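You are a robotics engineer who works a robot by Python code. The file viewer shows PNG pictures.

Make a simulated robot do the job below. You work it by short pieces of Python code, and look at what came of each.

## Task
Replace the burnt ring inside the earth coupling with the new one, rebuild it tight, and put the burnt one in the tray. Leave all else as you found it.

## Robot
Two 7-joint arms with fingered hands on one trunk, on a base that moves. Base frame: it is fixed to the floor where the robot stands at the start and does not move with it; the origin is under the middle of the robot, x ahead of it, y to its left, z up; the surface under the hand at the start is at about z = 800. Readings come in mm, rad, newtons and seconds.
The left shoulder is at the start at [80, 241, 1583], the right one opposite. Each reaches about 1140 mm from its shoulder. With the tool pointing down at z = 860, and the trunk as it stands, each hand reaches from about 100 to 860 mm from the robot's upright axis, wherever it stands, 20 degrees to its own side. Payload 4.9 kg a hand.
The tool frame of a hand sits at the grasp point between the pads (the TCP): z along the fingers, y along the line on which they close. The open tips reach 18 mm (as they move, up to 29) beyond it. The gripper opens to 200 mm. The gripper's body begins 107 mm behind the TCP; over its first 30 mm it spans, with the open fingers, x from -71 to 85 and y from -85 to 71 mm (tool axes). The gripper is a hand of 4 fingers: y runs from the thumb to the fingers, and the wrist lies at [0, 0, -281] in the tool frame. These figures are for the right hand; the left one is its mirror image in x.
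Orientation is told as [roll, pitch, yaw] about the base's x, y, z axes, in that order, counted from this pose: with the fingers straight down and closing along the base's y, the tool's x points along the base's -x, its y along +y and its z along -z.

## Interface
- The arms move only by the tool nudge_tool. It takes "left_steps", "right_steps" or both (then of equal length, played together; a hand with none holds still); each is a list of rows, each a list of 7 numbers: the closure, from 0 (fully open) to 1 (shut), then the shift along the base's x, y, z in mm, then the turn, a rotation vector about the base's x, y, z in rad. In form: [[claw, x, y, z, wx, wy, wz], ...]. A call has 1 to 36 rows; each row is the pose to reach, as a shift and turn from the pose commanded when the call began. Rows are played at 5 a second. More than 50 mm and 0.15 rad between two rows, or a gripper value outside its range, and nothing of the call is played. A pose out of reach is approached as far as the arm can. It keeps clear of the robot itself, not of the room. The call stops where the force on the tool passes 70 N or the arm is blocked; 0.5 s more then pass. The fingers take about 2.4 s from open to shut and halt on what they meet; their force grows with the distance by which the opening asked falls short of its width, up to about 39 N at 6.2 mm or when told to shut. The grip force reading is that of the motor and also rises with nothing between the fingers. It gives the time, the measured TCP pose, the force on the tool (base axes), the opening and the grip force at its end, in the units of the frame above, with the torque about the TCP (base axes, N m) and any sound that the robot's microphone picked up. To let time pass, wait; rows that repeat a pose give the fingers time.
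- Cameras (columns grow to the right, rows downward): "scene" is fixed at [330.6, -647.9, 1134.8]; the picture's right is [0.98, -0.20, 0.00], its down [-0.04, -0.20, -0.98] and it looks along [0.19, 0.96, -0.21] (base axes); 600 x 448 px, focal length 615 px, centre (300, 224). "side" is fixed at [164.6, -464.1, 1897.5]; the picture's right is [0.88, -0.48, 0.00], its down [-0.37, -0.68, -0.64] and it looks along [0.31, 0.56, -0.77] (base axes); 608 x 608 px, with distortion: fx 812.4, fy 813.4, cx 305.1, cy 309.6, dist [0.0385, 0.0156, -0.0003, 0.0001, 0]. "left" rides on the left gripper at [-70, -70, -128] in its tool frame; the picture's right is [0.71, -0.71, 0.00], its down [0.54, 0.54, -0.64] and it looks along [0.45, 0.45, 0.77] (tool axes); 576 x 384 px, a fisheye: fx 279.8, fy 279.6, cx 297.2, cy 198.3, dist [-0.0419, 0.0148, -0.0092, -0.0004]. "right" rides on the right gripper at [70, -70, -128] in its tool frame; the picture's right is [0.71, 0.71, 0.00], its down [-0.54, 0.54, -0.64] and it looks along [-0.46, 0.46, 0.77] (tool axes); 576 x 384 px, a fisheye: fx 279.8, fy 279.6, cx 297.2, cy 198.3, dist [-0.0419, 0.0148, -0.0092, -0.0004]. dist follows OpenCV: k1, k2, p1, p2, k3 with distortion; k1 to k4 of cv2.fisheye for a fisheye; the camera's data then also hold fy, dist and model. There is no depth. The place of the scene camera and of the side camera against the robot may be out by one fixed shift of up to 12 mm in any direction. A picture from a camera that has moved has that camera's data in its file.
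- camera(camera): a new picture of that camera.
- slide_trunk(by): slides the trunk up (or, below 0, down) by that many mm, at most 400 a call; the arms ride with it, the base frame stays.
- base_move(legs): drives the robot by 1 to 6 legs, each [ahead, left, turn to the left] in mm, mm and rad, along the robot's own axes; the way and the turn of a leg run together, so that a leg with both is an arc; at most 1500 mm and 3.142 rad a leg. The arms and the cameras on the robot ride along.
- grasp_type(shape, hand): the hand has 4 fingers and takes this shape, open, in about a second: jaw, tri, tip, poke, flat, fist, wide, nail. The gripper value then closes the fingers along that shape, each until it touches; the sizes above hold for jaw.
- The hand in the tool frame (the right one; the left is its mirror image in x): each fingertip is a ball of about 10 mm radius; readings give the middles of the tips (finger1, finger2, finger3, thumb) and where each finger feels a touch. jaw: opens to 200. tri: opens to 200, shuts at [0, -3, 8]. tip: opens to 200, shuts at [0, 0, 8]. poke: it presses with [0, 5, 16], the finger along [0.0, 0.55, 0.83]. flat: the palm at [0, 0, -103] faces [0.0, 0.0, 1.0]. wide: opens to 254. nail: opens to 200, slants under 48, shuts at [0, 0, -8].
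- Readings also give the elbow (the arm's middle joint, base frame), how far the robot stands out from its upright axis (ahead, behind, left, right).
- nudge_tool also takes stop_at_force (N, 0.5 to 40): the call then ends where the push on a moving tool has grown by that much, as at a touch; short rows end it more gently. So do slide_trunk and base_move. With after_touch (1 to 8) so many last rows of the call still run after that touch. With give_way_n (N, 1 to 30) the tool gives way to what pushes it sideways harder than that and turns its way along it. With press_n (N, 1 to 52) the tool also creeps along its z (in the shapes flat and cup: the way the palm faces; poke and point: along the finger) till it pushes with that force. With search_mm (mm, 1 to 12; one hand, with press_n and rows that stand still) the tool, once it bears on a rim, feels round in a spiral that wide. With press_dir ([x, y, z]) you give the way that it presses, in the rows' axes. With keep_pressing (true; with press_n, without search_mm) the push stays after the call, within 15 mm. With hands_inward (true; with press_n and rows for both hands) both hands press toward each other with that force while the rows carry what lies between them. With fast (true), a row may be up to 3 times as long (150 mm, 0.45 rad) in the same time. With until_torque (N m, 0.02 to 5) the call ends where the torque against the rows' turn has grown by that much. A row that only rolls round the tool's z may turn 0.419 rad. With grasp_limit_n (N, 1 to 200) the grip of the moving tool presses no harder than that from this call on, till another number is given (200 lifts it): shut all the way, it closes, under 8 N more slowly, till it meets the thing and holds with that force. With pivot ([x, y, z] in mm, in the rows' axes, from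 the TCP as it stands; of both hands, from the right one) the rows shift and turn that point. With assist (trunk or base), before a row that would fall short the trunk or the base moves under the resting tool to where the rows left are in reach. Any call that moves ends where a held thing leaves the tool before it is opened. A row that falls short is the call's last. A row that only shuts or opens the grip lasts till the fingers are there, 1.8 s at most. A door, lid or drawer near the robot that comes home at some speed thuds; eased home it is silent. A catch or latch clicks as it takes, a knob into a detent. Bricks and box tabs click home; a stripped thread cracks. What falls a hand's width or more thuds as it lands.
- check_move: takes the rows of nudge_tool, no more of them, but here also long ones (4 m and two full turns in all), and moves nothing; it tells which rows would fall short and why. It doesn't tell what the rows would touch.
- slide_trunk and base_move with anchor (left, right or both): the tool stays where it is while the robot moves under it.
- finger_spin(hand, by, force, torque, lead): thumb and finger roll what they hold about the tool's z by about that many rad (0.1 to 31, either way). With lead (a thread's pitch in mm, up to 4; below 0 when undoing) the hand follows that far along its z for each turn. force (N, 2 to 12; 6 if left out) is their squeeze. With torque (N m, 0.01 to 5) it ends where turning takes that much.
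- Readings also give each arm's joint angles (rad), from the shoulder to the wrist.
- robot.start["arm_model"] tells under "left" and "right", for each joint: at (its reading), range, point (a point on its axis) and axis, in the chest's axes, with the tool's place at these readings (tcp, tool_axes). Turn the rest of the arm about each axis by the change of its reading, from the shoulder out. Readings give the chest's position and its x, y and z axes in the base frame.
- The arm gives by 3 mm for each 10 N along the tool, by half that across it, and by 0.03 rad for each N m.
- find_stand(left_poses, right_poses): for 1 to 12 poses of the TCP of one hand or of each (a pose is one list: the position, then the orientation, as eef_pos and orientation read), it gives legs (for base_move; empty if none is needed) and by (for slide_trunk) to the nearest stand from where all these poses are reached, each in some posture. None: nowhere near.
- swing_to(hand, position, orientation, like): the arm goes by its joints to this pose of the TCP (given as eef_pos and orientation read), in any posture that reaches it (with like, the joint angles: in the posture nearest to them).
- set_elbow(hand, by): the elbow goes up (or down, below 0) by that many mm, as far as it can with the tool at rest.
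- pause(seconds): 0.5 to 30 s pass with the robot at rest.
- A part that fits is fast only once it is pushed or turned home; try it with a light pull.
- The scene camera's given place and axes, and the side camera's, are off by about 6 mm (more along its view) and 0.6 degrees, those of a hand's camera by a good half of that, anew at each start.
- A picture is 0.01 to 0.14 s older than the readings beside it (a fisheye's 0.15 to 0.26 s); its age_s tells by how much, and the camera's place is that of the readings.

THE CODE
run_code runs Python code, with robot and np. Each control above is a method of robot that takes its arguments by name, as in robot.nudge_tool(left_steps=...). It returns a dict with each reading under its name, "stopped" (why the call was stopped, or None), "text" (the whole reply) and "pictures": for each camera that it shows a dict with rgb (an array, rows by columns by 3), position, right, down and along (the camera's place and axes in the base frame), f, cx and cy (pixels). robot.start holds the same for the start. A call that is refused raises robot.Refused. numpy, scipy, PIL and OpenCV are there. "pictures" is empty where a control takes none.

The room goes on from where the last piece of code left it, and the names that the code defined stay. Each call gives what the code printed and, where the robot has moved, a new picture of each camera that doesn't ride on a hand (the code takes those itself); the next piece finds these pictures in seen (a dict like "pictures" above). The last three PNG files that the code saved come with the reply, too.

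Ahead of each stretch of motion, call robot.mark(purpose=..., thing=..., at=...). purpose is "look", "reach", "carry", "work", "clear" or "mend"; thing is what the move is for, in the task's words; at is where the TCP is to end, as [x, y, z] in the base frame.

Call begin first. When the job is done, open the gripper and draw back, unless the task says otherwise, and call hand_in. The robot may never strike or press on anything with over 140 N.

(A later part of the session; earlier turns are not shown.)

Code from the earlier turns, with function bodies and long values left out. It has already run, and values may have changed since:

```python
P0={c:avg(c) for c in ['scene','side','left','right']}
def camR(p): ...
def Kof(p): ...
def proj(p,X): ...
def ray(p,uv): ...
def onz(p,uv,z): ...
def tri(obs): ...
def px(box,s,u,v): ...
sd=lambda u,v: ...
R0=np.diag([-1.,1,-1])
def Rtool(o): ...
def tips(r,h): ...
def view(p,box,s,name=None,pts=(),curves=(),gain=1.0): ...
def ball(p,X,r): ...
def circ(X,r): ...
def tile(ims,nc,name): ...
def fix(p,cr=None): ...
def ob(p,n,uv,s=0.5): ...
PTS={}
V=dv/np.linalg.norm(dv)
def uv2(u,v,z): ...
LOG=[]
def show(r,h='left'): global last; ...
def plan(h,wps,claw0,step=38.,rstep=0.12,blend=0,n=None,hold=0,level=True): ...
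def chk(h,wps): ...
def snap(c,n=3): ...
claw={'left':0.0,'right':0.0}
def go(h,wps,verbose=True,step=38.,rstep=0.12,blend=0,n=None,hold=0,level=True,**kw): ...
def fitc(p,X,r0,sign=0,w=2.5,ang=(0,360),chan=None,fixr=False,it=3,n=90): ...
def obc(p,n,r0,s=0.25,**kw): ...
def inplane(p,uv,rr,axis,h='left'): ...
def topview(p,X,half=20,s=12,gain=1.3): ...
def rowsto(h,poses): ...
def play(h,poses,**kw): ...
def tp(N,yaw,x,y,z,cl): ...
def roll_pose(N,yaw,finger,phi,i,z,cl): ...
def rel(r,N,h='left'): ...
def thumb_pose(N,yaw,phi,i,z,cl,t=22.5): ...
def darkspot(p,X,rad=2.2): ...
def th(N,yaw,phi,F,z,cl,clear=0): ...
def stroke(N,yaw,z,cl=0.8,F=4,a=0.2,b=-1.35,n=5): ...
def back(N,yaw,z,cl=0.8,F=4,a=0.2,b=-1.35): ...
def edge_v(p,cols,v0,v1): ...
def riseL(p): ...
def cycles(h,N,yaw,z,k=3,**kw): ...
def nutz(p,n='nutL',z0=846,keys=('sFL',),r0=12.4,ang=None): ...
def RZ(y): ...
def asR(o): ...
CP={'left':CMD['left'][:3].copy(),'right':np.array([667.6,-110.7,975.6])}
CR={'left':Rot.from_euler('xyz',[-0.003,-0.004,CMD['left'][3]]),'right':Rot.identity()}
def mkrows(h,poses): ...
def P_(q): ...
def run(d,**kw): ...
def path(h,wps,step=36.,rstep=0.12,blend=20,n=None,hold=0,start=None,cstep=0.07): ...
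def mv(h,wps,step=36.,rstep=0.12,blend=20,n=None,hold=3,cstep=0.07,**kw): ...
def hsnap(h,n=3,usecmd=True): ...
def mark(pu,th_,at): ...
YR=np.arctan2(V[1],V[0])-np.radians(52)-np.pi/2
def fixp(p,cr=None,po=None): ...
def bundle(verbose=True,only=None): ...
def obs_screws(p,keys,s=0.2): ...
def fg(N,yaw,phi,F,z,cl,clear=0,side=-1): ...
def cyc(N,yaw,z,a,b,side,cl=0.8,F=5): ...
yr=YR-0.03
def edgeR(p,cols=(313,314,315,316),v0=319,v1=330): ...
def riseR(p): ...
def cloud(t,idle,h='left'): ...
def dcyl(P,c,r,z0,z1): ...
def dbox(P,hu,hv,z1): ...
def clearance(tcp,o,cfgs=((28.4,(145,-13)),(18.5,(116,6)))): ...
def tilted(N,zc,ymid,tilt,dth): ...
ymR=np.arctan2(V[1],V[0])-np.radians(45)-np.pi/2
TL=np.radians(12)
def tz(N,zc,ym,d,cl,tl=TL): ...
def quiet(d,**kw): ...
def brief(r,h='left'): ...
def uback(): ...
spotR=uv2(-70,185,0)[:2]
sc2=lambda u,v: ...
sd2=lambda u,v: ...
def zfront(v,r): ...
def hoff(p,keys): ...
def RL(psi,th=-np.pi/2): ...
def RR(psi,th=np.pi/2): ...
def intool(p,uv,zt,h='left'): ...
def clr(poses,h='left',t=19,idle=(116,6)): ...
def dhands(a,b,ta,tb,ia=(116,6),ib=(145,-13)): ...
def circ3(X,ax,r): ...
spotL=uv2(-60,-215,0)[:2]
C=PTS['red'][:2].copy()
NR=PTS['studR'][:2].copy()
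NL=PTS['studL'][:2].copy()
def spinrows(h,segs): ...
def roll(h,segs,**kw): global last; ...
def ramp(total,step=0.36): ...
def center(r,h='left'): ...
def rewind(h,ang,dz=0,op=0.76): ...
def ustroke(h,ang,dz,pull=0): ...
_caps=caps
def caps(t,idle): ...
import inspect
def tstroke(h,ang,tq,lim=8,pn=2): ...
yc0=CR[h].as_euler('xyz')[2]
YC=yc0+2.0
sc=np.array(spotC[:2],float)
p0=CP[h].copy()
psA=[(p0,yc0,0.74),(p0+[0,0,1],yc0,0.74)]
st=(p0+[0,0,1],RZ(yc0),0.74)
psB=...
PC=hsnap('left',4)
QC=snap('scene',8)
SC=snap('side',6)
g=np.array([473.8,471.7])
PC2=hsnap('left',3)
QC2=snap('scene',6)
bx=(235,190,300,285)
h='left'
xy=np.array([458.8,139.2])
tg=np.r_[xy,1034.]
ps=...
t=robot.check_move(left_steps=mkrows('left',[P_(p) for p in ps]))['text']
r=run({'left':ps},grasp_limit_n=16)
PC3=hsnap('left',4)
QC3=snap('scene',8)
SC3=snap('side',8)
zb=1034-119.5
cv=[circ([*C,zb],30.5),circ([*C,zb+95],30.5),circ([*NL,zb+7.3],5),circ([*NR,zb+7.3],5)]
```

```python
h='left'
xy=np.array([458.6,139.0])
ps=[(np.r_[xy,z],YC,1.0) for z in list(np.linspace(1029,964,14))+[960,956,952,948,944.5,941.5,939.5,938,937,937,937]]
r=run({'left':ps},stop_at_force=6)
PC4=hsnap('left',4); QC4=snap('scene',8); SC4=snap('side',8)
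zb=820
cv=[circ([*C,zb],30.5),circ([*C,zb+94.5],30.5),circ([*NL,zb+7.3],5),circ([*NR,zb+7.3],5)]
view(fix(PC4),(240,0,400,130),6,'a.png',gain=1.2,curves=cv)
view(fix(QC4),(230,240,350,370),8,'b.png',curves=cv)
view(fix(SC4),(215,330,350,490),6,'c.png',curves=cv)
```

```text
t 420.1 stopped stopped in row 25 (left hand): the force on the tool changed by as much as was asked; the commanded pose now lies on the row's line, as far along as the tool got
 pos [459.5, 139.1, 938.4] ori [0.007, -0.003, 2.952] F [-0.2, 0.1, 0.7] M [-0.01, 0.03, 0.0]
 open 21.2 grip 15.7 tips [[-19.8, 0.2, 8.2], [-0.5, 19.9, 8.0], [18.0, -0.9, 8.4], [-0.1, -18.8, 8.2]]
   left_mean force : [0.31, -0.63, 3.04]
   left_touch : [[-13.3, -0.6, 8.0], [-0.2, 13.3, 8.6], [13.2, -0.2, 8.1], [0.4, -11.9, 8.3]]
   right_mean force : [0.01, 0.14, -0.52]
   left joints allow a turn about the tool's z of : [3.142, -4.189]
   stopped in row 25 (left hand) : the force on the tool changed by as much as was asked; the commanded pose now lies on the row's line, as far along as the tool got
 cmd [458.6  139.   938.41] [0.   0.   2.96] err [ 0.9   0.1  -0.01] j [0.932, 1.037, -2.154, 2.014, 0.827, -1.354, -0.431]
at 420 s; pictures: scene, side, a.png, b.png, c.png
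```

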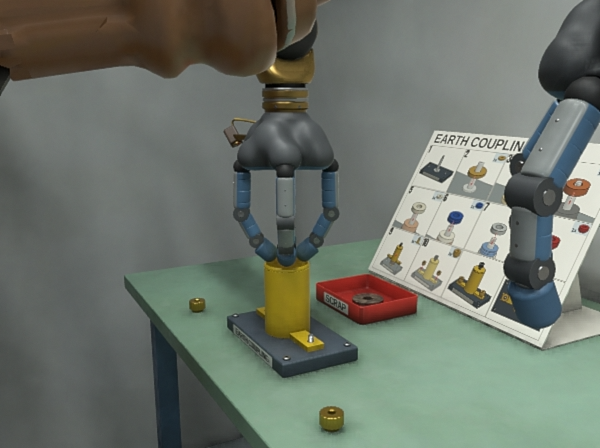

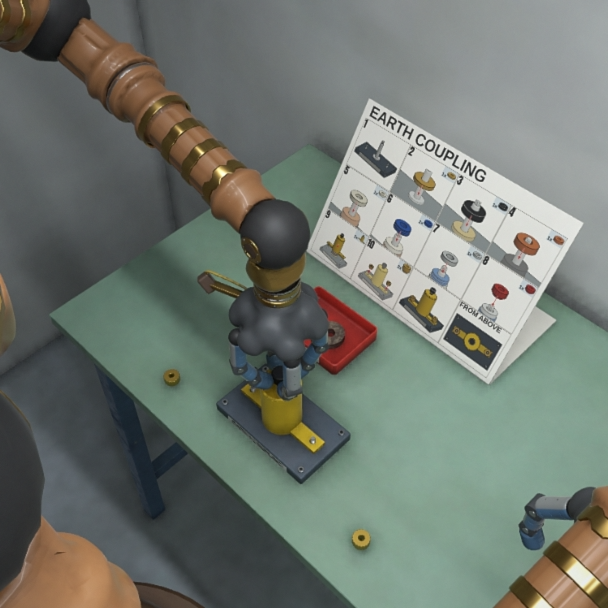

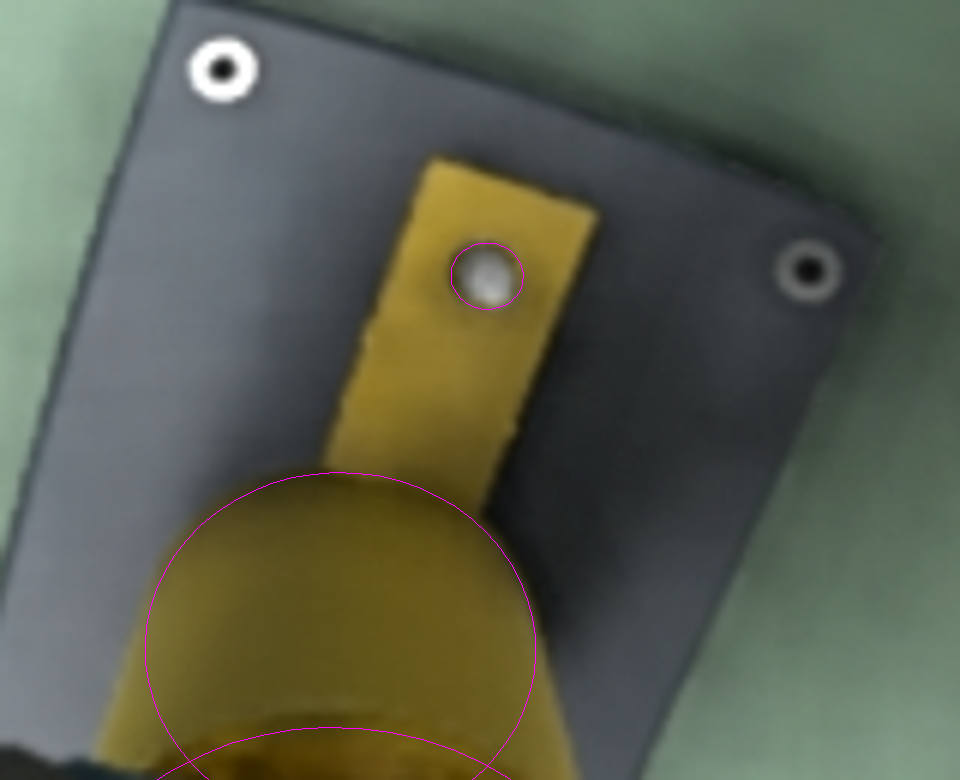

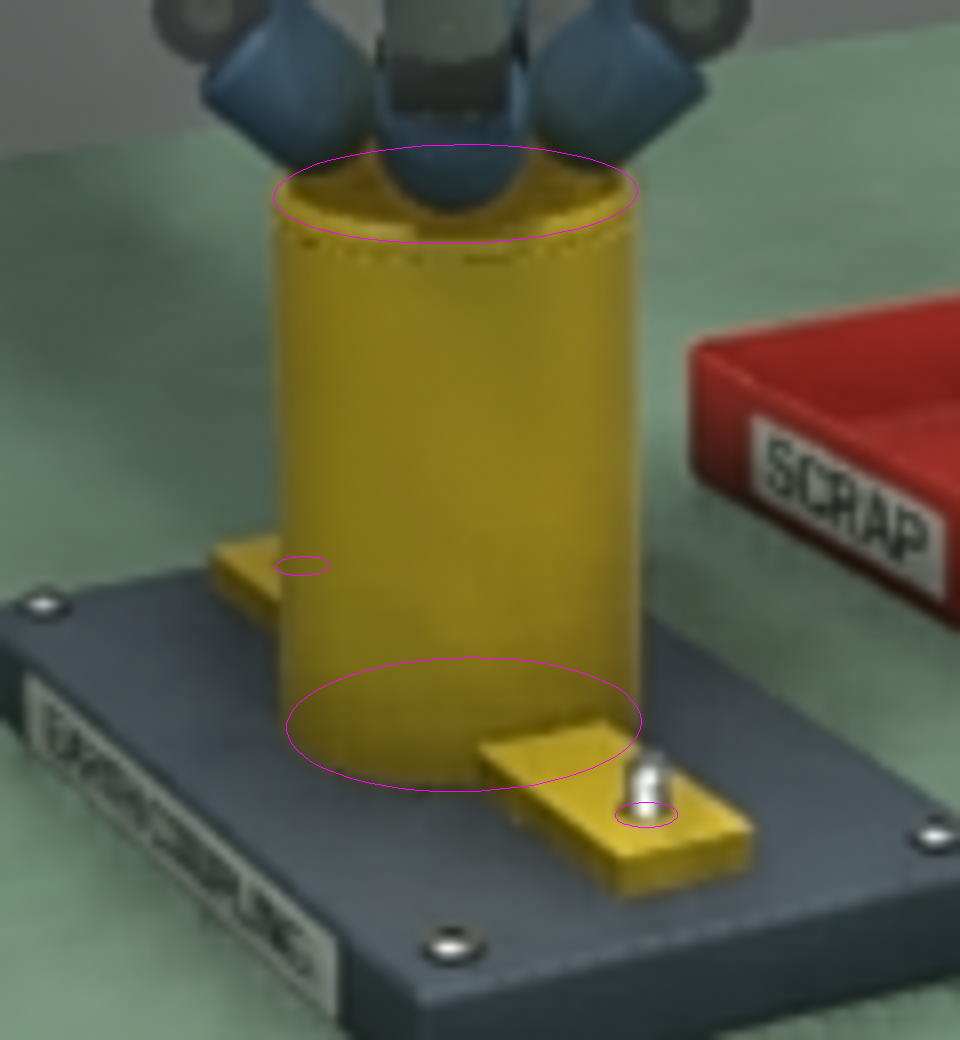

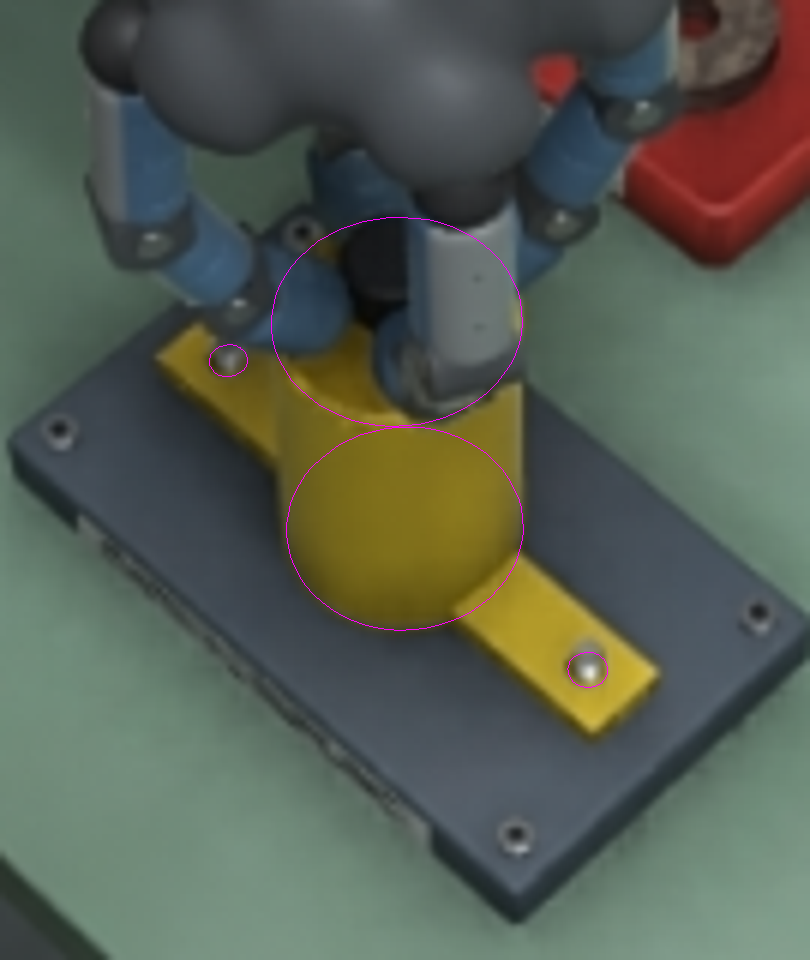

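```python
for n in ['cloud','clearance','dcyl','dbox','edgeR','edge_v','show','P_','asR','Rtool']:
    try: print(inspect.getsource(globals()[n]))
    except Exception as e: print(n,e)
print(TL,ymR,YR,yr,R0,spotR,spotL)
p=P0['scene']; p['name']='scene'
tile([view(fix(p),(230,240,350,370),7),view(fix(QC4),(230,240,350,370),7)],2,'a.png')
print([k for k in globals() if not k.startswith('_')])
```

```text
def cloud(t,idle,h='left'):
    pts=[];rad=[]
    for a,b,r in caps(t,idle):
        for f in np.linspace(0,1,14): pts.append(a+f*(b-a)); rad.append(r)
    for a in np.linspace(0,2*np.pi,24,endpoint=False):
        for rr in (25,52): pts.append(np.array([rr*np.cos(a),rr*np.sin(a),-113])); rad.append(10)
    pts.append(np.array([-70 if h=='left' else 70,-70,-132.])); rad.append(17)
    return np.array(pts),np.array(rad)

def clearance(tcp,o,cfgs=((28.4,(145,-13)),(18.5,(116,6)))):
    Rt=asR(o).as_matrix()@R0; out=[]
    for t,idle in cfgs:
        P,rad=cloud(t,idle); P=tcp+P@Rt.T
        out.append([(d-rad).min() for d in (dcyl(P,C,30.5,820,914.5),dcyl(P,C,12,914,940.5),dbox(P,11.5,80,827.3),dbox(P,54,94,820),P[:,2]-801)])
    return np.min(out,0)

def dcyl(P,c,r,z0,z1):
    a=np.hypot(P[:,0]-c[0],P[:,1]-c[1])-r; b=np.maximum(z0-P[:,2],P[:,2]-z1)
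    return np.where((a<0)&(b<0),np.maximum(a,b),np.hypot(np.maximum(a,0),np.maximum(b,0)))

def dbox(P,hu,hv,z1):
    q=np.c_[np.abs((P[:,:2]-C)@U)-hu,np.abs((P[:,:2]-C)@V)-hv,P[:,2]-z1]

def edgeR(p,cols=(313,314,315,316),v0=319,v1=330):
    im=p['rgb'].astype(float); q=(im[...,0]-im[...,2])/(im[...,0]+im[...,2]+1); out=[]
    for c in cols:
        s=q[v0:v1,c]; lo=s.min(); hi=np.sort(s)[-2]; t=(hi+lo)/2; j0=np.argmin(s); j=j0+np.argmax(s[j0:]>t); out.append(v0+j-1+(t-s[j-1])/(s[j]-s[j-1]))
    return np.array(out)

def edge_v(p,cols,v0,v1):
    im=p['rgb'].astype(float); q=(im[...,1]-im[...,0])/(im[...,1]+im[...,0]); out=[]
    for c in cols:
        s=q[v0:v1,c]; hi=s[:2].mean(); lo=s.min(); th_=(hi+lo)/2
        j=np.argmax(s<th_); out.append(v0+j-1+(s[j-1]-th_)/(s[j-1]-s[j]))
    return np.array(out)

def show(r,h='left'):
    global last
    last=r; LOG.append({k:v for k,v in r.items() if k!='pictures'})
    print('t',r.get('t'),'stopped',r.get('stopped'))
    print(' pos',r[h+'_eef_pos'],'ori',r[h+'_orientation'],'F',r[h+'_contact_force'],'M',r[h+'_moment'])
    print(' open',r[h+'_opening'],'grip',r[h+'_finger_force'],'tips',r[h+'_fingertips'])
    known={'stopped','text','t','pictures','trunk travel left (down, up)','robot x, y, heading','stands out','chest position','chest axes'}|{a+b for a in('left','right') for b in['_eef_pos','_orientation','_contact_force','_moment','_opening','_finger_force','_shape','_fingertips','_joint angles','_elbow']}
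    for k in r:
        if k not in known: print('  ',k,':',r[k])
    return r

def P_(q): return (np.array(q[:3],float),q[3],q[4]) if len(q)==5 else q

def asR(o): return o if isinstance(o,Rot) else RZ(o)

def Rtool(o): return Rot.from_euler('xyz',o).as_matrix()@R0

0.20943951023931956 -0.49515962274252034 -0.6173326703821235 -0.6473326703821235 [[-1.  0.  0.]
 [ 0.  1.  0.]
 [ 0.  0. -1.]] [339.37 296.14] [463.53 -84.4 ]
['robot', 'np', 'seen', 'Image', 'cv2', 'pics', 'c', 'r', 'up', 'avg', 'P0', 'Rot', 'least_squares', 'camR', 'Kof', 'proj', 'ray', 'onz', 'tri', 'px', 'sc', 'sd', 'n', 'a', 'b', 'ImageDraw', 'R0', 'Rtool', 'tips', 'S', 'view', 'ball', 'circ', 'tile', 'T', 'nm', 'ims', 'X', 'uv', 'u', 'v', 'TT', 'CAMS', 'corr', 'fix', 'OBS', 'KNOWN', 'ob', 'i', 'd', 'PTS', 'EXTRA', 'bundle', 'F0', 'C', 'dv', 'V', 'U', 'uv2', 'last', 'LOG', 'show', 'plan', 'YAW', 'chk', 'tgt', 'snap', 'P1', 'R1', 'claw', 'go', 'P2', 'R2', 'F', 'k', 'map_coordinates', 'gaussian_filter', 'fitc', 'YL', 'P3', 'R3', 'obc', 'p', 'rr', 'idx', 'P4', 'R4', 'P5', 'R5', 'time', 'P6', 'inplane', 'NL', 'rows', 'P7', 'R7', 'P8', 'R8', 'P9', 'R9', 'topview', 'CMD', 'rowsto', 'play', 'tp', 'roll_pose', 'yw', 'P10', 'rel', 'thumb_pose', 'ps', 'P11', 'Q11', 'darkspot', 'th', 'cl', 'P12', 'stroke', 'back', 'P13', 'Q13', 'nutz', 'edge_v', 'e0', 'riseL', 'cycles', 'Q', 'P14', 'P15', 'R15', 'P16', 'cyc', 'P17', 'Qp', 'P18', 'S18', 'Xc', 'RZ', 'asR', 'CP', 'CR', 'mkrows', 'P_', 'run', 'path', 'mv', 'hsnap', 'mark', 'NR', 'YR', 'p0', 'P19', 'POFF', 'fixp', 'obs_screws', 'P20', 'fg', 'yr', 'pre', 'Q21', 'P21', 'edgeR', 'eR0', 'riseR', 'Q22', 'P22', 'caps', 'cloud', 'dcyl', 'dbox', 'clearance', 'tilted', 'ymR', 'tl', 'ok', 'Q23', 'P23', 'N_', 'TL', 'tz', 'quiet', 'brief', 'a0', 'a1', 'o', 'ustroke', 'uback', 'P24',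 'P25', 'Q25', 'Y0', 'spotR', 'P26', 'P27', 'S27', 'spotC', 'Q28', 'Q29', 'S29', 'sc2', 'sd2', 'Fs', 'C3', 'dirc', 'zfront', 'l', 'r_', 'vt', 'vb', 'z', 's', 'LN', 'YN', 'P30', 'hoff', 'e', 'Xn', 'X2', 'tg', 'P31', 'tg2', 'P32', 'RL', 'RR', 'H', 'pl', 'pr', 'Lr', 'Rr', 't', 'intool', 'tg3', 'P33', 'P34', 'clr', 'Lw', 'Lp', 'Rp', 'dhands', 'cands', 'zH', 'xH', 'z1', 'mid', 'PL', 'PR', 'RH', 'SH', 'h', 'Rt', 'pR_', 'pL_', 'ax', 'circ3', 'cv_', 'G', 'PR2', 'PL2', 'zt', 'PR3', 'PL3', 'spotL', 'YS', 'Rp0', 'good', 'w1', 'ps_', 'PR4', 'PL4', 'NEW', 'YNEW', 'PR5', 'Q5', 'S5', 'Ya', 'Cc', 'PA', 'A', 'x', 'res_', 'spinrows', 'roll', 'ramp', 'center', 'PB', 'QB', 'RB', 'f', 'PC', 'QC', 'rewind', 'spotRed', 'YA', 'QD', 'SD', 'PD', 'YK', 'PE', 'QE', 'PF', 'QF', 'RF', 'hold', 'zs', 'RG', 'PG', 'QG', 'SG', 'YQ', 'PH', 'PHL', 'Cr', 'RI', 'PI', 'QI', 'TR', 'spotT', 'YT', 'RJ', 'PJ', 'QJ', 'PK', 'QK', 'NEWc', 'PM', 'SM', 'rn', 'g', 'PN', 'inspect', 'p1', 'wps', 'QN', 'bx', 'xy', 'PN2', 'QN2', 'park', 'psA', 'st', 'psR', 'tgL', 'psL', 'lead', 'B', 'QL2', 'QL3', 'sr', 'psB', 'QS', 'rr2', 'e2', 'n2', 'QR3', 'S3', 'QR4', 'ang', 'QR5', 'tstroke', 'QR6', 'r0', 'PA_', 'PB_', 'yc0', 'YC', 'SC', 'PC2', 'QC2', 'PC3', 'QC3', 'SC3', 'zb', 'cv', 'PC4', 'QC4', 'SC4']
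at 420 s; pictures: a.png
```

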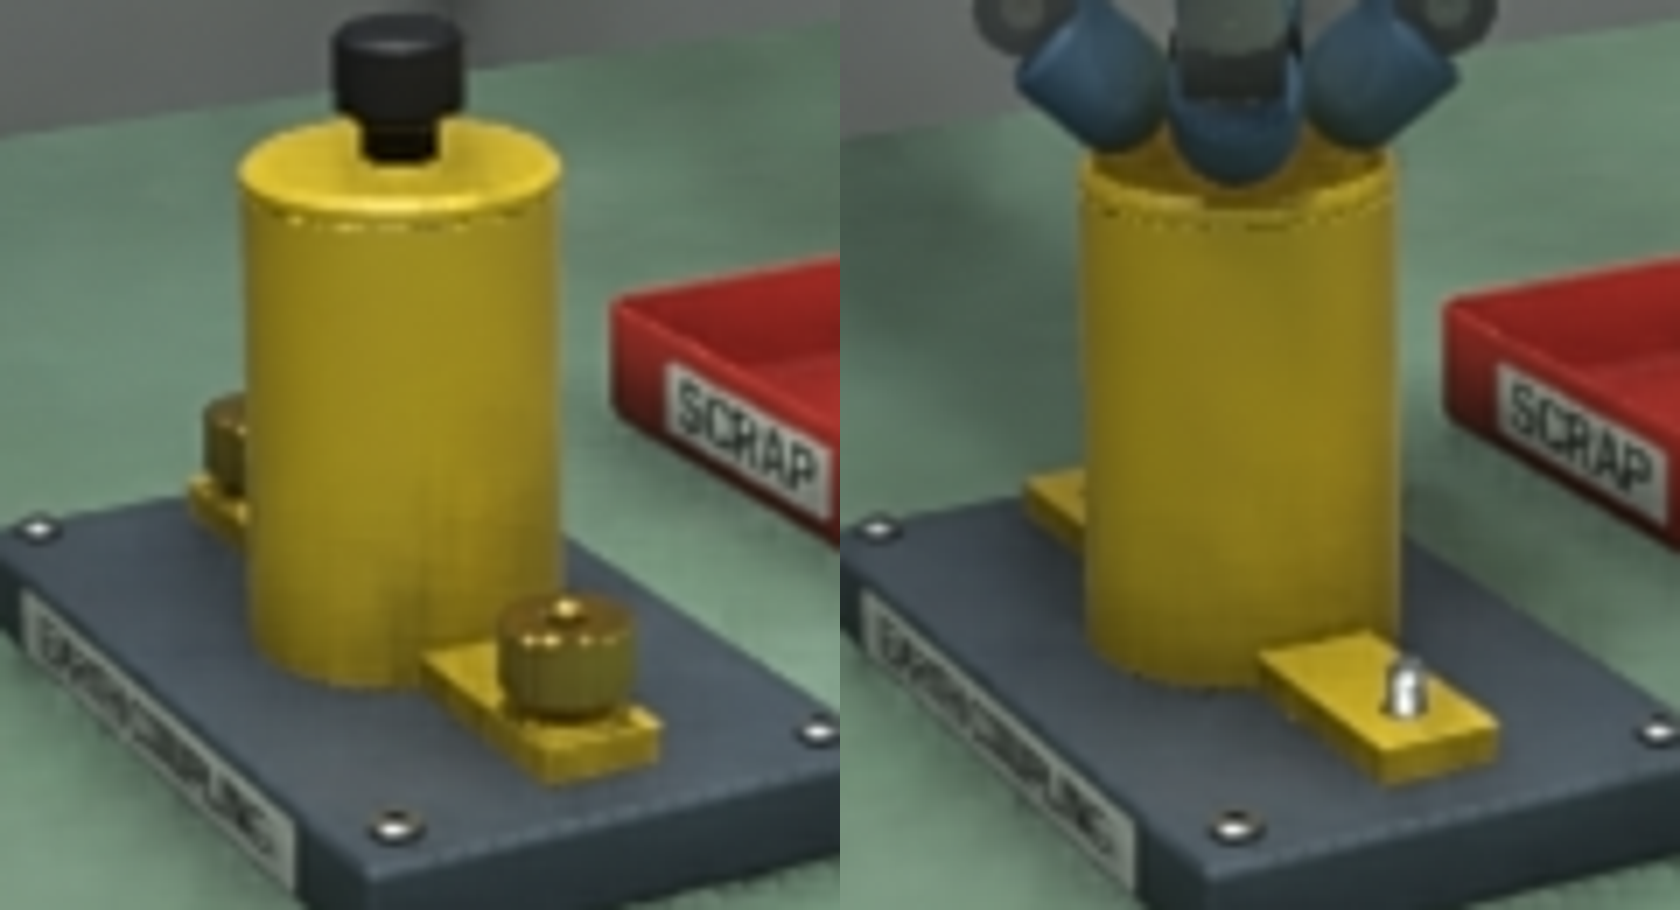

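```python
def clear1(tcp,o,t,idle):
    return clearance(tcp,o,cfgs=((t,idle),))
# upright pinch window at NL (A type)
for y in np.arange(-3.95,-3.5,0.05):
    print(round(y,2), clearance(np.r_[NL,851],y).round(1), clear1(np.r_[NL,851],y,19,(116,6)).round(1)[:2])
# crank on top
def crank_pose(N,yaw,phi,z,cl,rc=8,off=4):
    t=(1-cl)*100+10.0; Yt=np.array([-np.sin(yaw),np.cos(yaw)])
    q=N+rc*np.array([np.cos(phi),np.sin(phi)])-(t+off)*Yt
    return (np.r_[q,z],yaw,cl)
for cl in (0.8,0.88,0.95):
    for y in np.arange(-4.0,-3.3,0.1):
        m=np.min([clear1(crank_pose(NL,y,f,865,cl)[0],y,(1-cl)*100+10,(145,-13)) for f in np.linspace(0,6.28,13)],0)
        print(cl,round(y,2),m.round(1))
```

```text
-3.95 [-5.4  7.5  5.  11.5 30.5] [-5.4  7.5]
-3.9 [-2.1 10.7  4.8 11.5 30.5] [-2.1 10.7]
-3.85 [ 1.2 13.6  4.7 11.5 30.5] [ 1.2 13.6]
-3.8 [ 4.3 13.7  4.6 11.5 30.5] [ 4.3 13.7]
-3.75 [ 7.2 13.8  4.5 11.5 30.5] [ 7.2 13.8]
-3.7 [ 7.6 13.6  4.4 11.5 30.5] [ 7.8 13.6]
-3.65 [ 5.3 13.6  4.3 11.5 30.5] [ 5.7 13.6]
-3.6 [ 2.7 13.6  4.2 11.5 30.5] [ 2.8 13.6]
-3.55 [-0.2 13.7  4.2 11.5 30.5] [-0.1 13.7]
-3.5 [-3.1 13.8  4.2 11.5 30.5] [-3.  13.8]
0.8 -4.0 [ 9.5 28.2 18.2 25.5 44.5]
0.8 -3.9 [ 6.  24.7 18.2 25.5 44.5]
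0.8 -3.8 [ 2.5 21.3 18.2 25.5 44.5]
0.8 -3.7 [-0.9 17.9 18.2 25.5 44.5]
0.8 -3.6 [-4.2 14.6 18.2 25.5 44.5]
0.8 -3.5 [-7.4 11.4 18.2 25.5 44.5]
0.8 -3.4 [-10.5   8.4  18.2  25.5  44.5]
0.8 -3.3 [-13.4   5.6  18.2  25.5  44.5]
0.88 -4.0 [ 9.6 25.5 18.2 25.5 44.5]
0.88 -3.9 [ 6.  24.7 18.2 25.5 44.5]
0.88 -3.8 [ 2.4 21.1 18.2 25.5 44.5]
0.88 -3.7 [-1.1 17.6 18.2 25.5 44.5]
0.88 -3.6 [-4.6 14.2 18.2 25.5 44.5]
0.88 -3.5 [-8.  10.9 18.2 25.5 44.5]
0.88 -3.4 [-11.1   7.8  18.2  25.5  44.5]
0.88 -3.3 [-14.2   4.8  18.2  25.5  44.5]
0.95 -4.0 [ 9.7 19.2 18.2 25.5 44.5]
0.95 -3.9 [ 6.  24.8 18.2 25.5 44.5]
0.95 -3.8 [ 2.3 21.1 18.2 25.5 44.5]
0.95 -3.7 [-1.3 17.4 18.2 25.5 44.5]
0.95 -3.6 [-5.  13.8 18.2 25.5 44.5]
0.95 -3.5 [-8.4 10.4 18.2 25.5 44.5]
0.95 -3.4 [-11.7   7.2  18.2  25.5  44.5]
0.95 -3.3 [-14.8   4.2  18.2  25.5  44.5]
at 420 s; pictures: none, as the robot has not moved
```

```python
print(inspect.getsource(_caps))
for cl in (0.8,0.85):
    for y in np.arange(-4.5,-3.85,0.05):
        m=np.min([clear1(crank_pose(NL,y,f,865,cl)[0],y,(1-cl)*100+10,(145,-13)) for f in np.linspace(0,6.28,13)],0)
        print(cl,round(y,2),m.round(1))
# forces logged while rolling the nuts off
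for L in LOG[:60]:
    print(L['t'],L['left_eef_pos'],L['left_contact_force'],L['left_moment'],L['left_fingertips'][1],L['left_fingertips'][3],L.get('left_touch'))
```

```text
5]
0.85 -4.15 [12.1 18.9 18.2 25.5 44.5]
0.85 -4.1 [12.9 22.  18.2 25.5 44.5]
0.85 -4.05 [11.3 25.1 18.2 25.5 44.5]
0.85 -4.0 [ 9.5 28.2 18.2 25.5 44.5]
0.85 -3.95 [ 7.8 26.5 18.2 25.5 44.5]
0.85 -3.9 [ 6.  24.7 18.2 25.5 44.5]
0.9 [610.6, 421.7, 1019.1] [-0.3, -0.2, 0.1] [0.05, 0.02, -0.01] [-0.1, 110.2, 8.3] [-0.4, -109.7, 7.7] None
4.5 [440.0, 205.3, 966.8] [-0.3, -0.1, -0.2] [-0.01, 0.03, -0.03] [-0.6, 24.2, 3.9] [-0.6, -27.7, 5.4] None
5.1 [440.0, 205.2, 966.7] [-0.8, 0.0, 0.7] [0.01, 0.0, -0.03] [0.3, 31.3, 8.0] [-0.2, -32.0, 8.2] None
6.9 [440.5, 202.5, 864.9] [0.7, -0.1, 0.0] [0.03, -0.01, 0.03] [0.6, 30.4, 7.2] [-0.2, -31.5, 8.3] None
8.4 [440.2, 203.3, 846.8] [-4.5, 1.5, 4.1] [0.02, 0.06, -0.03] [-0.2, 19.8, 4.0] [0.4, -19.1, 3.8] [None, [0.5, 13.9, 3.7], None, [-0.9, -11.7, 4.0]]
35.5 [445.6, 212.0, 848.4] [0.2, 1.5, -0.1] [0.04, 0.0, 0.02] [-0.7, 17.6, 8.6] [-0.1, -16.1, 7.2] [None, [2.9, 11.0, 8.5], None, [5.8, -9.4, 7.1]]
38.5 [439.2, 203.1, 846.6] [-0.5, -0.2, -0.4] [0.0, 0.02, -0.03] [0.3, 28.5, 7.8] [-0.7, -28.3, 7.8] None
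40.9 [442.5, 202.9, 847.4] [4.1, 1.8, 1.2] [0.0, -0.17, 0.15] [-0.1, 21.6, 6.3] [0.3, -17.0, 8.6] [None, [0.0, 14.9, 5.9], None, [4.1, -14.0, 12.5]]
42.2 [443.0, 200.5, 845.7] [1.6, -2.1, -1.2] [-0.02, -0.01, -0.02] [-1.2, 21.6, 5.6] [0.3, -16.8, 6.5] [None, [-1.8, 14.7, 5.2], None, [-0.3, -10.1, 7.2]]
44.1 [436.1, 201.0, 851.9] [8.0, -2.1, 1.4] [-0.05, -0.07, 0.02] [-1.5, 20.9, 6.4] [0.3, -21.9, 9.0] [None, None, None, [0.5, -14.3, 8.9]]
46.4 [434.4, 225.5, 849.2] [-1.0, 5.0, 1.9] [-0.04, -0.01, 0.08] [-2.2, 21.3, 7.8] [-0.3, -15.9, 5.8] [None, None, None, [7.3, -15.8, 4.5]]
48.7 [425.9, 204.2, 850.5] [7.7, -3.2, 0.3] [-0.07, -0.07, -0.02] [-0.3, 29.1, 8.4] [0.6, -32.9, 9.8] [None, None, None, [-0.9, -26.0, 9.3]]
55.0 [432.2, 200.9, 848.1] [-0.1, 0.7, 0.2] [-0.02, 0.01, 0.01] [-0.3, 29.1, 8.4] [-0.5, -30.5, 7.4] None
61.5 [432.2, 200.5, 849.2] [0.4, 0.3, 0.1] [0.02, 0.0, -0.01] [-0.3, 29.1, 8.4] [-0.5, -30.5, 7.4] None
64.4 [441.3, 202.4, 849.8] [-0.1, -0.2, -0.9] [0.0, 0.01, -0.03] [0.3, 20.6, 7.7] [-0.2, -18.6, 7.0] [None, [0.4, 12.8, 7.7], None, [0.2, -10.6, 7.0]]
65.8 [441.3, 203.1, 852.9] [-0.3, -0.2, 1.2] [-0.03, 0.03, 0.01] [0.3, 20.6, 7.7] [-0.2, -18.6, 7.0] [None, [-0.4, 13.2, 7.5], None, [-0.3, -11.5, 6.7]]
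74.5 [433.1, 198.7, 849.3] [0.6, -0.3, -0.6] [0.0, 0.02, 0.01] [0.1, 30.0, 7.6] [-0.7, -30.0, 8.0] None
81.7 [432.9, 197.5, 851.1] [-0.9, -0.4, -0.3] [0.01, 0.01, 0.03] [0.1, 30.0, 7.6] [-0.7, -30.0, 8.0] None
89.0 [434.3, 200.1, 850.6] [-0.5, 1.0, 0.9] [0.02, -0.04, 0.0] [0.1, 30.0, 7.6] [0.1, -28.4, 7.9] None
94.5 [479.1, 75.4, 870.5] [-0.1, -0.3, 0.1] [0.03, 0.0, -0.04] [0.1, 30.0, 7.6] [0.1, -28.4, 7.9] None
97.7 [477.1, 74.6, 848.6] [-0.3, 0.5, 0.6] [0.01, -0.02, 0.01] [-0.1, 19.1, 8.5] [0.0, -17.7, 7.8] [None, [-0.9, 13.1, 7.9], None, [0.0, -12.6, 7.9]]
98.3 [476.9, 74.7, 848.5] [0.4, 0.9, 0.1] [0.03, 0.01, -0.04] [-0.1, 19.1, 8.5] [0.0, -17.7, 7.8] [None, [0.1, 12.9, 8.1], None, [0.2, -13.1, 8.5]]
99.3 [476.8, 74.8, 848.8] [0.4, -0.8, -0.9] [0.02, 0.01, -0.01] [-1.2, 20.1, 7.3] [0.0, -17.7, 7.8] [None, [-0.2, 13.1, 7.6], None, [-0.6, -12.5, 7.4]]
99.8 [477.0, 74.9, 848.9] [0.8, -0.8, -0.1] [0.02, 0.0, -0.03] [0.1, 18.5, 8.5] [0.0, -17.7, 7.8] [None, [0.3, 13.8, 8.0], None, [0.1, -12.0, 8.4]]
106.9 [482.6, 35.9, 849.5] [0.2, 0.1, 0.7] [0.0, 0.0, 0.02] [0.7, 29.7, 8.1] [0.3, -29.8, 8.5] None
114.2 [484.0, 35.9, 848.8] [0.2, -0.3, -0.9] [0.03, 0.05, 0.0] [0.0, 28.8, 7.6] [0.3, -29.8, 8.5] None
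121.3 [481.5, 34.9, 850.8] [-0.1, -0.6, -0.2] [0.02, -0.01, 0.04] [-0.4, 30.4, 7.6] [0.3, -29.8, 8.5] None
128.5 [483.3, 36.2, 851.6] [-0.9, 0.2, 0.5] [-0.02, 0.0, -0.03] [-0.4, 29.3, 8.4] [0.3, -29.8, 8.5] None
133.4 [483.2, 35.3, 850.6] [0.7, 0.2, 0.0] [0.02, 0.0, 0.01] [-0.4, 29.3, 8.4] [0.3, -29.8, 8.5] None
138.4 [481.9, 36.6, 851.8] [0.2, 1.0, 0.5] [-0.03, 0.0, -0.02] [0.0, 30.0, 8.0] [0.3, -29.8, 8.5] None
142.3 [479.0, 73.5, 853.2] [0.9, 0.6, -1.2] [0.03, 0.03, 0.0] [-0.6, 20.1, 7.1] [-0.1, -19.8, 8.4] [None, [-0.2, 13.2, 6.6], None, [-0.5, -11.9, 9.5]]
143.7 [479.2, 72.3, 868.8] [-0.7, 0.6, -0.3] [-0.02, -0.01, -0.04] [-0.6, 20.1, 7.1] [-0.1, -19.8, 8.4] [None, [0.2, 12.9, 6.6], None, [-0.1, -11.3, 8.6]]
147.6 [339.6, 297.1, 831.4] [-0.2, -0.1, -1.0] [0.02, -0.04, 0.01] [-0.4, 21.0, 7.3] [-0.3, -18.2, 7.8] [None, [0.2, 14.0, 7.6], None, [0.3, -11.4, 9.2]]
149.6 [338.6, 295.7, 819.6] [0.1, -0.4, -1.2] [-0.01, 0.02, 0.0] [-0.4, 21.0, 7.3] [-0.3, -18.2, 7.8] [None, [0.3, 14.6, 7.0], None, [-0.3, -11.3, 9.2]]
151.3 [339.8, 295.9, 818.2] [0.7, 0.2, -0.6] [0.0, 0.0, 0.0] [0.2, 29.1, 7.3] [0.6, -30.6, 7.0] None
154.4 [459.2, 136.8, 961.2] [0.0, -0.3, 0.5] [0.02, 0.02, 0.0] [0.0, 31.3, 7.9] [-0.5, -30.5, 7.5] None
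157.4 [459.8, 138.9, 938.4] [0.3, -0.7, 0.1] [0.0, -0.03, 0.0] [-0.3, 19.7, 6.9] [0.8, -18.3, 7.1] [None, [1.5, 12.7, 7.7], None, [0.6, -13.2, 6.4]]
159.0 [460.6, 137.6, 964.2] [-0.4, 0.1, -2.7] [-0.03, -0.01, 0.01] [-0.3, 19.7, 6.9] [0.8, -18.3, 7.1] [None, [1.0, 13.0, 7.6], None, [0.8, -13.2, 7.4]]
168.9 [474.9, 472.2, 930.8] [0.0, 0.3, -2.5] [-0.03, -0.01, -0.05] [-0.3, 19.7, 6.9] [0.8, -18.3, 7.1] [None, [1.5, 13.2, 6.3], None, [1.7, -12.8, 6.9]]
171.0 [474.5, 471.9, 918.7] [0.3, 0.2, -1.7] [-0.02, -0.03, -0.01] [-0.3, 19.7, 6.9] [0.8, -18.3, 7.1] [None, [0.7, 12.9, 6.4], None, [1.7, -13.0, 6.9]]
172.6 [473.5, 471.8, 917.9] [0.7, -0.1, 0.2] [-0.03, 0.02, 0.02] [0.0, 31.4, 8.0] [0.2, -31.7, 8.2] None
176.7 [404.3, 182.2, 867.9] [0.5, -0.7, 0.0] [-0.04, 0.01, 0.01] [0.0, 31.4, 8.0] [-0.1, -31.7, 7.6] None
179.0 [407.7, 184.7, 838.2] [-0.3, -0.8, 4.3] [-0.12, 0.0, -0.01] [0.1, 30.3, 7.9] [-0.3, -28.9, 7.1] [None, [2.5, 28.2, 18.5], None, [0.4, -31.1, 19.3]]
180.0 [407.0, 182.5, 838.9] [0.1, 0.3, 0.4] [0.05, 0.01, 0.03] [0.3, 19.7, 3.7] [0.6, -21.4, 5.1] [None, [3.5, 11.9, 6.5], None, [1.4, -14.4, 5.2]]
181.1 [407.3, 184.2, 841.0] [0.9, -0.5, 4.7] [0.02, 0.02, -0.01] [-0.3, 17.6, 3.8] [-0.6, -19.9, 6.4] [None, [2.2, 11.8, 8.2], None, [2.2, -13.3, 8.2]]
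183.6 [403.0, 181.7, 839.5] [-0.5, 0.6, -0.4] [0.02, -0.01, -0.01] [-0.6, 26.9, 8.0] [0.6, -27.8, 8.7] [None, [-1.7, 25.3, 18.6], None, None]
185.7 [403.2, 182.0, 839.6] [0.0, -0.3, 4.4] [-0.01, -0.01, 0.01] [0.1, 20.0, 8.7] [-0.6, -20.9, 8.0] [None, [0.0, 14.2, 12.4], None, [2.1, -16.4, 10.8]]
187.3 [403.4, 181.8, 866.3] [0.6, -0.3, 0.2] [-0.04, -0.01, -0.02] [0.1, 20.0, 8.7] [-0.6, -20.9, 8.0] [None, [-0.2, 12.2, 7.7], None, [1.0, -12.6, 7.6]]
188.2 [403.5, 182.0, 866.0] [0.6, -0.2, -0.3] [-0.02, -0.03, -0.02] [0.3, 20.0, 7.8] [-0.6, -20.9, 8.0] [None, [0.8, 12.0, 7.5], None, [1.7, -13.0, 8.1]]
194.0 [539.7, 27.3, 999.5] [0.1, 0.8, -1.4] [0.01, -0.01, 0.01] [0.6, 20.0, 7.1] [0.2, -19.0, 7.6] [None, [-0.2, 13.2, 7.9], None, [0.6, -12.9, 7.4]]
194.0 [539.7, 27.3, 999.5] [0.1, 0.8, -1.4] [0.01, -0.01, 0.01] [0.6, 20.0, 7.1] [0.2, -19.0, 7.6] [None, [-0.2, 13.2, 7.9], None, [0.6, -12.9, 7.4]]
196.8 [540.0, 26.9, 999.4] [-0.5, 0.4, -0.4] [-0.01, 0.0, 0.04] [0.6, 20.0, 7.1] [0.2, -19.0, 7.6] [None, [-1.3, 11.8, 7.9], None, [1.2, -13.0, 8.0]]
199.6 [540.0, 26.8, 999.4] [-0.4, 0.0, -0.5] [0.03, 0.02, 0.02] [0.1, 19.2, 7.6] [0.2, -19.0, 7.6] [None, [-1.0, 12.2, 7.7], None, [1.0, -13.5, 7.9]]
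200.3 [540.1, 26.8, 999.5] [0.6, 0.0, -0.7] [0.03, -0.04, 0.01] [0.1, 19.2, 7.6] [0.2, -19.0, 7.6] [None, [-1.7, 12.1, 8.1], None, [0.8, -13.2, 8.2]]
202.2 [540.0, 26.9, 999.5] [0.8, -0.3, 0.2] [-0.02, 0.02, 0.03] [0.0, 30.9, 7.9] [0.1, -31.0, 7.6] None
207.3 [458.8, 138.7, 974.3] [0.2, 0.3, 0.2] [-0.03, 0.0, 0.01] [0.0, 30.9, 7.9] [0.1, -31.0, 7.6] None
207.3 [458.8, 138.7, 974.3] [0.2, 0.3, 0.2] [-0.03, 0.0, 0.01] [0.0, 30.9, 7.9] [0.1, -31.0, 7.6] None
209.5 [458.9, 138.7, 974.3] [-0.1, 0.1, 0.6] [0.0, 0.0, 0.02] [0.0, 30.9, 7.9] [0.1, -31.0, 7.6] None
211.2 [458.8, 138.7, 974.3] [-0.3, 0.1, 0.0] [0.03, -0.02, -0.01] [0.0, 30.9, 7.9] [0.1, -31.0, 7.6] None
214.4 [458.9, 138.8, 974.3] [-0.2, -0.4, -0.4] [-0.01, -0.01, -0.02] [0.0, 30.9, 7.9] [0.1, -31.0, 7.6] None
at 420 s; pictures: none, as the robot has not moved
```

```python
def cen(p,X0,rad=16):
    F=fix(p); uv=proj(F,X0)[0]; im=p['rgb'].astype(float); q=(im[...,0]-im[...,2])/(im.sum(2)+1)
    u0,v0=int(uv[0]),int(uv[1]); s=q[v0-rad:v0+rad+1,u0-rad:u0+rad+1]; bg=np.median(np.r_[s[0],s[-1],s[:,0],s[:,-1]]); hi=np.percentile(s,92)
    m=np.clip((s-bg)/(hi-bg)*2-0.5,0,1); 
    from scipy.ndimage import binary_fill_holes
    m=np.maximum(m,binary_fill_holes(m>0.9)); yy,xx=np.mgrid[:s.shape[0],:s.shape[1]]
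    return np.array([u0-rad+(m*xx).sum()/m.sum(),v0-rad+(m*yy).sum()/m.sum()])
for nm,sp in (('L',spotL),('R',spotR)):
    a=cen(QC4,[*sp[:2],810],19); b=cen(SC4,[*sp[:2],811])
    print(nm,tri([(fix(QC4),a),(fix(SC4),b)]),onz(fix(SC4),b,810.8))
h='left'
YNL=-3.70+2*np.pi
sl=np.array([463.4,-85.5])
p0=CP[h].copy()
psA=[(p0+[0,0,0.6],YC,1.0),(p0+[0,0,0.6],YC,0.78),(p0+[0,0,2],YC,0.78)]
psA+=path(h,[(np.r_[p0[:2],975],YC,0.76),(np.array([460,85,985.]),YC-0.1,0.6)],step=30,blend=20,start=(p0+[0,0,2],RZ(YC),0.78))
psB=path(h,[(np.array([462,-20,965.]),YNL+0.1,0.45),(np.r_[sl+[0,10],890],YNL,0.78),(np.r_[sl,846],YNL,0.78)],step=34,blend=30,hold=3,start=(psA[-1][0],psA[-1][1],0.0),cstep=0.09)
print(len(psA),len(psB)); print(robot.check_move(left_steps=mkrows('left',[P_(p) for p in psA+psB]))['text'])
print([clearance(p,o,cfgs=(((1-c)*100+10,(145,-13)),))[:2].round(0).tolist() for p,o,c in psB])
print(min(dhands(P_(a),(CP['right'],CR['right'],0.3),(1-a[2])*100+10,80,(145,-13),None) for a in psB))
```

```text
L (array([465.94, -83.92, 809.39]), [array([ 0.2, -0. ]), array([-0.1,  0.1])]) [465.72 -84.42 810.8 ]
R (array([340.1, 298.1, 810.8]), [array([-0.,  0.]), array([ 0., -0.])]) [340.07 298.1  810.8 ]
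9 15
every row is in reach
left fingertips at the last pose, as now bent (base frame): [[447.0, -74.0, 839.0], [453.0, -102.0, 839.0], [480.0, -95.0, 839.0], [474.0, -69.0, 838.0]]
[[54.0, 44.0], [48.0, 31.0], [43.0, 25.0], [43.0, 36.0], [55.0, 55.0], [72.0, 75.0], [81.0, 92.0], [96.0, 104.0], [108.0, 120.0], [115.0, 113.0], [104.0, 107.0], [100.0, 106.0], [100.0, 106.0], [100.0, 106.0], [100.0, 106.0]]
119.31604222070317
at 420 s; pictures: scene, side
```

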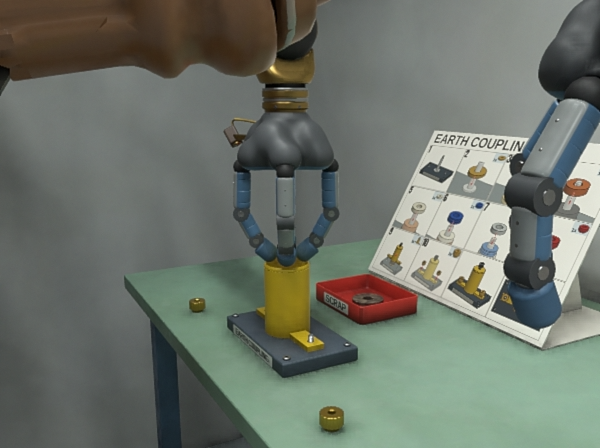

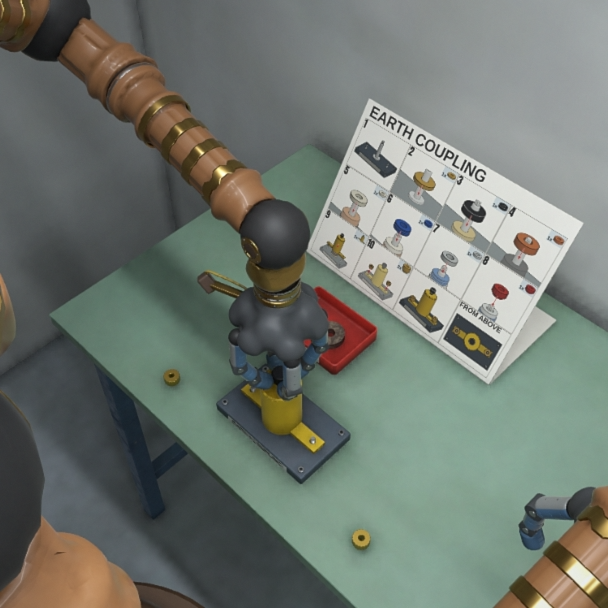

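```python
h='left'
YNL=-3.66+2*np.pi
sl=np.array([465.5,-84.4])
mark('clear','cover',[460,85,985])
r=quiet({'left':psA})
mark('reach','thumb nut of the left stud',[*sl,820])
r=robot.grasp_type(shape='tip',hand='left'); last=r; claw[h]=0.0
psB=path(h,[(np.array([463,-20,965.]),YNL+0.1,0.45),(np.r_[sl+[0,10],890],YNL,0.78),(np.r_[sl,846],YNL,0.78)],step=34,blend=30,hold=3,cstep=0.09)
r=run({'left':psB})
PT=hsnap('left',4)
X,rr,e,n=fitc(PT,[*sl,817.8],12.2,w=3,chan=[1,0,-1]); print(X,rr,e,n)
X2,rr2,e2,n2=fitc(PT,[*X[:2],817.8],4.3,w=2); print(X2,rr2,e2,n2)
uv=proj(fix(PT),X)[0]
view(fix(PT),(uv[0]-50,uv[1]-40,uv[0]+50,uv[1]+40),9,'a.png',curves=[circ(X,rr),circ(X2,rr2)],pts=[[*sl,817.8]])
```

```text
t 427.6 stopped None
 pos [466.3, -84.5, 846.9] ori [0.005, -0.005, 2.615] F [0.4, 0.2, 0.8] M [0.01, 0.0, 0.01]
 open 45.9 grip 0.0 tips [[-145.0, 0.0, -12.4], [0.4, 29.4, 6.9], [145.2, 0.2, -12.3], [-0.2, -32.9, 8.1]]
   left_mean force : [-0.02, 0.06, -0.23]
   right_mean force : [-0.1, -0.13, 0.07]
   left joints allow a turn about the tool's z of : [2.793, -4.189]
 cmd [465.5 -84.4 846. ] [0.   0.   2.62] err [ 0.8 -0.1  0.9] j [0.3, 0.852, -1.939, 1.538, 0.826, -1.271, -0.604]
[464.83 -84.2  817.8 ] 12.392826682254402 0.0754673792900844 90
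[464.82 -84.31 817.8 ] 4.674329625063171 0.042857998383242446 90
at 428 s; pictures: scene, side, a.png
```

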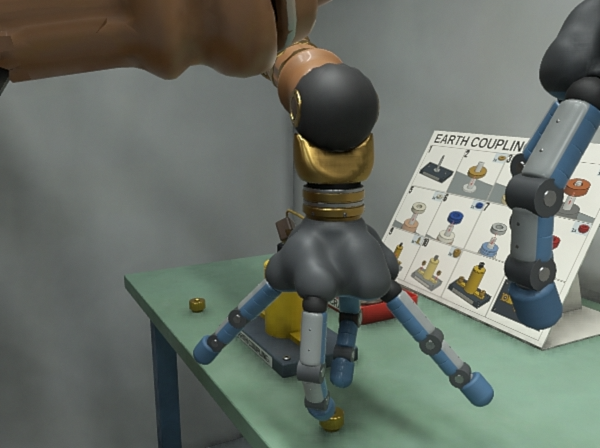

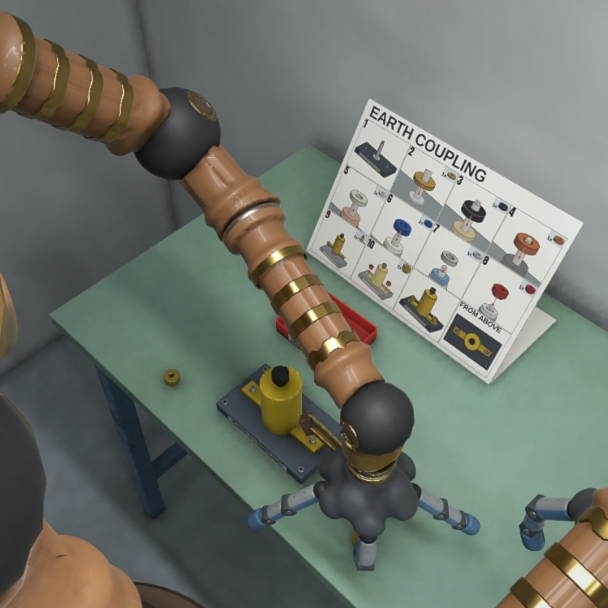

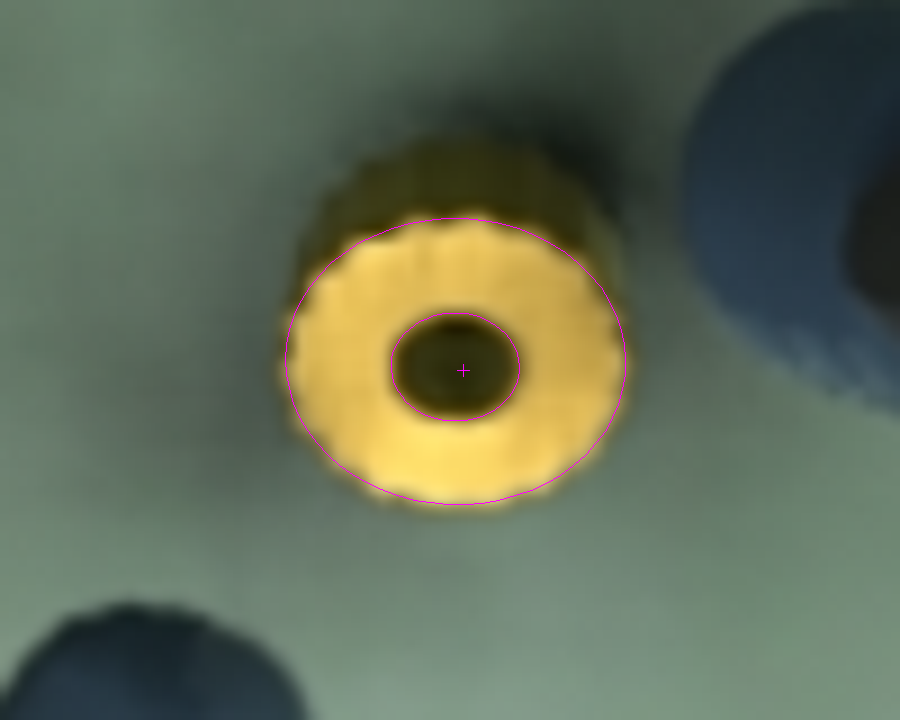

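```python
h='left'
g=np.array([465.2,-85.1])
ps=[(np.r_[g,z],YNL,c) for z,c in ((840,0.78),(830,0.79),(823,0.80),(820.3,0.80),(819.8,0.80))]
r=run({'left':ps},stop_at_force=5)
r=run({'left':[(CP[h].copy(),YNL,1.0)]*8},grasp_limit_n=5)
PT2=hsnap('left',4)
X,rr,e,n=fitc(PT2,[*g,817.8],4.6,w=2); print(X,rr,e,n, intool(PT2,proj(fix(PT2),X)[0],2.0))
view(fix(PT2),(240,130,350,230),8,'a.png',curves=[circ(X,rr),circ(X,12.4)],gain=1.2)
```

```text
t 429.2 stopped None
 pos [464.6, -85.8, 821.3] ori [0.005, -0.005, 2.615] F [0.6, -0.7, 0.0] M [0.02, 0.01, 0.02]
 open 41.7 grip 0.1 tips [[-146.6, 0.3, -12.5], [0.0, 29.3, 8.0], [144.0, -0.6, -11.0], [0.6, -29.9, 8.3]]
   left joints allow a turn about the tool's z of : [2.793, -4.189]
 cmd [465.2 -85.1 819.8] [0.   0.   2.62] err [-0.6 -0.7  1.5] j [0.279, 0.822, -1.941, 1.468, 0.813, -1.229, -0.627]
t 431.9 stopped None
 pos [464.8, -85.6, 820.8] ori [0.005, -0.005, 2.615] F [1.1, 1.0, 0.3] M [0.02, -0.01, -0.01]
 open 21.9 grip 4.7 tips [[-120.8, -0.3, 3.1], [-0.5, 19.7, 7.7], [121.4, -0.4, 3.0], [0.5, -20.1, 7.9]]
   left_mean force : [0.19, 0.36, 0.16]
   left_touch : [None, [0.2, 12.3, 7.9], None, [-0.2, -13.1, 8.3]]
   right_mean force : [-0.12, 0.07, 0.04]
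   left joints allow a turn about the tool's z of : [2.793, -4.189]
 cmd [465.2 -85.1 819.8] [0.   0.   2.62] err [-0.4 -0.5  1. ] j [0.279, 0.82, -1.941, 1.468, 0.812, -1.227, -0.627]
[465.22 -83.53 817.8 ] 4.716718822238856 0.058284813940645996 90 [-1.06 -1.68  2.  ]
at 432 s; pictures: scene, side, a.png
```

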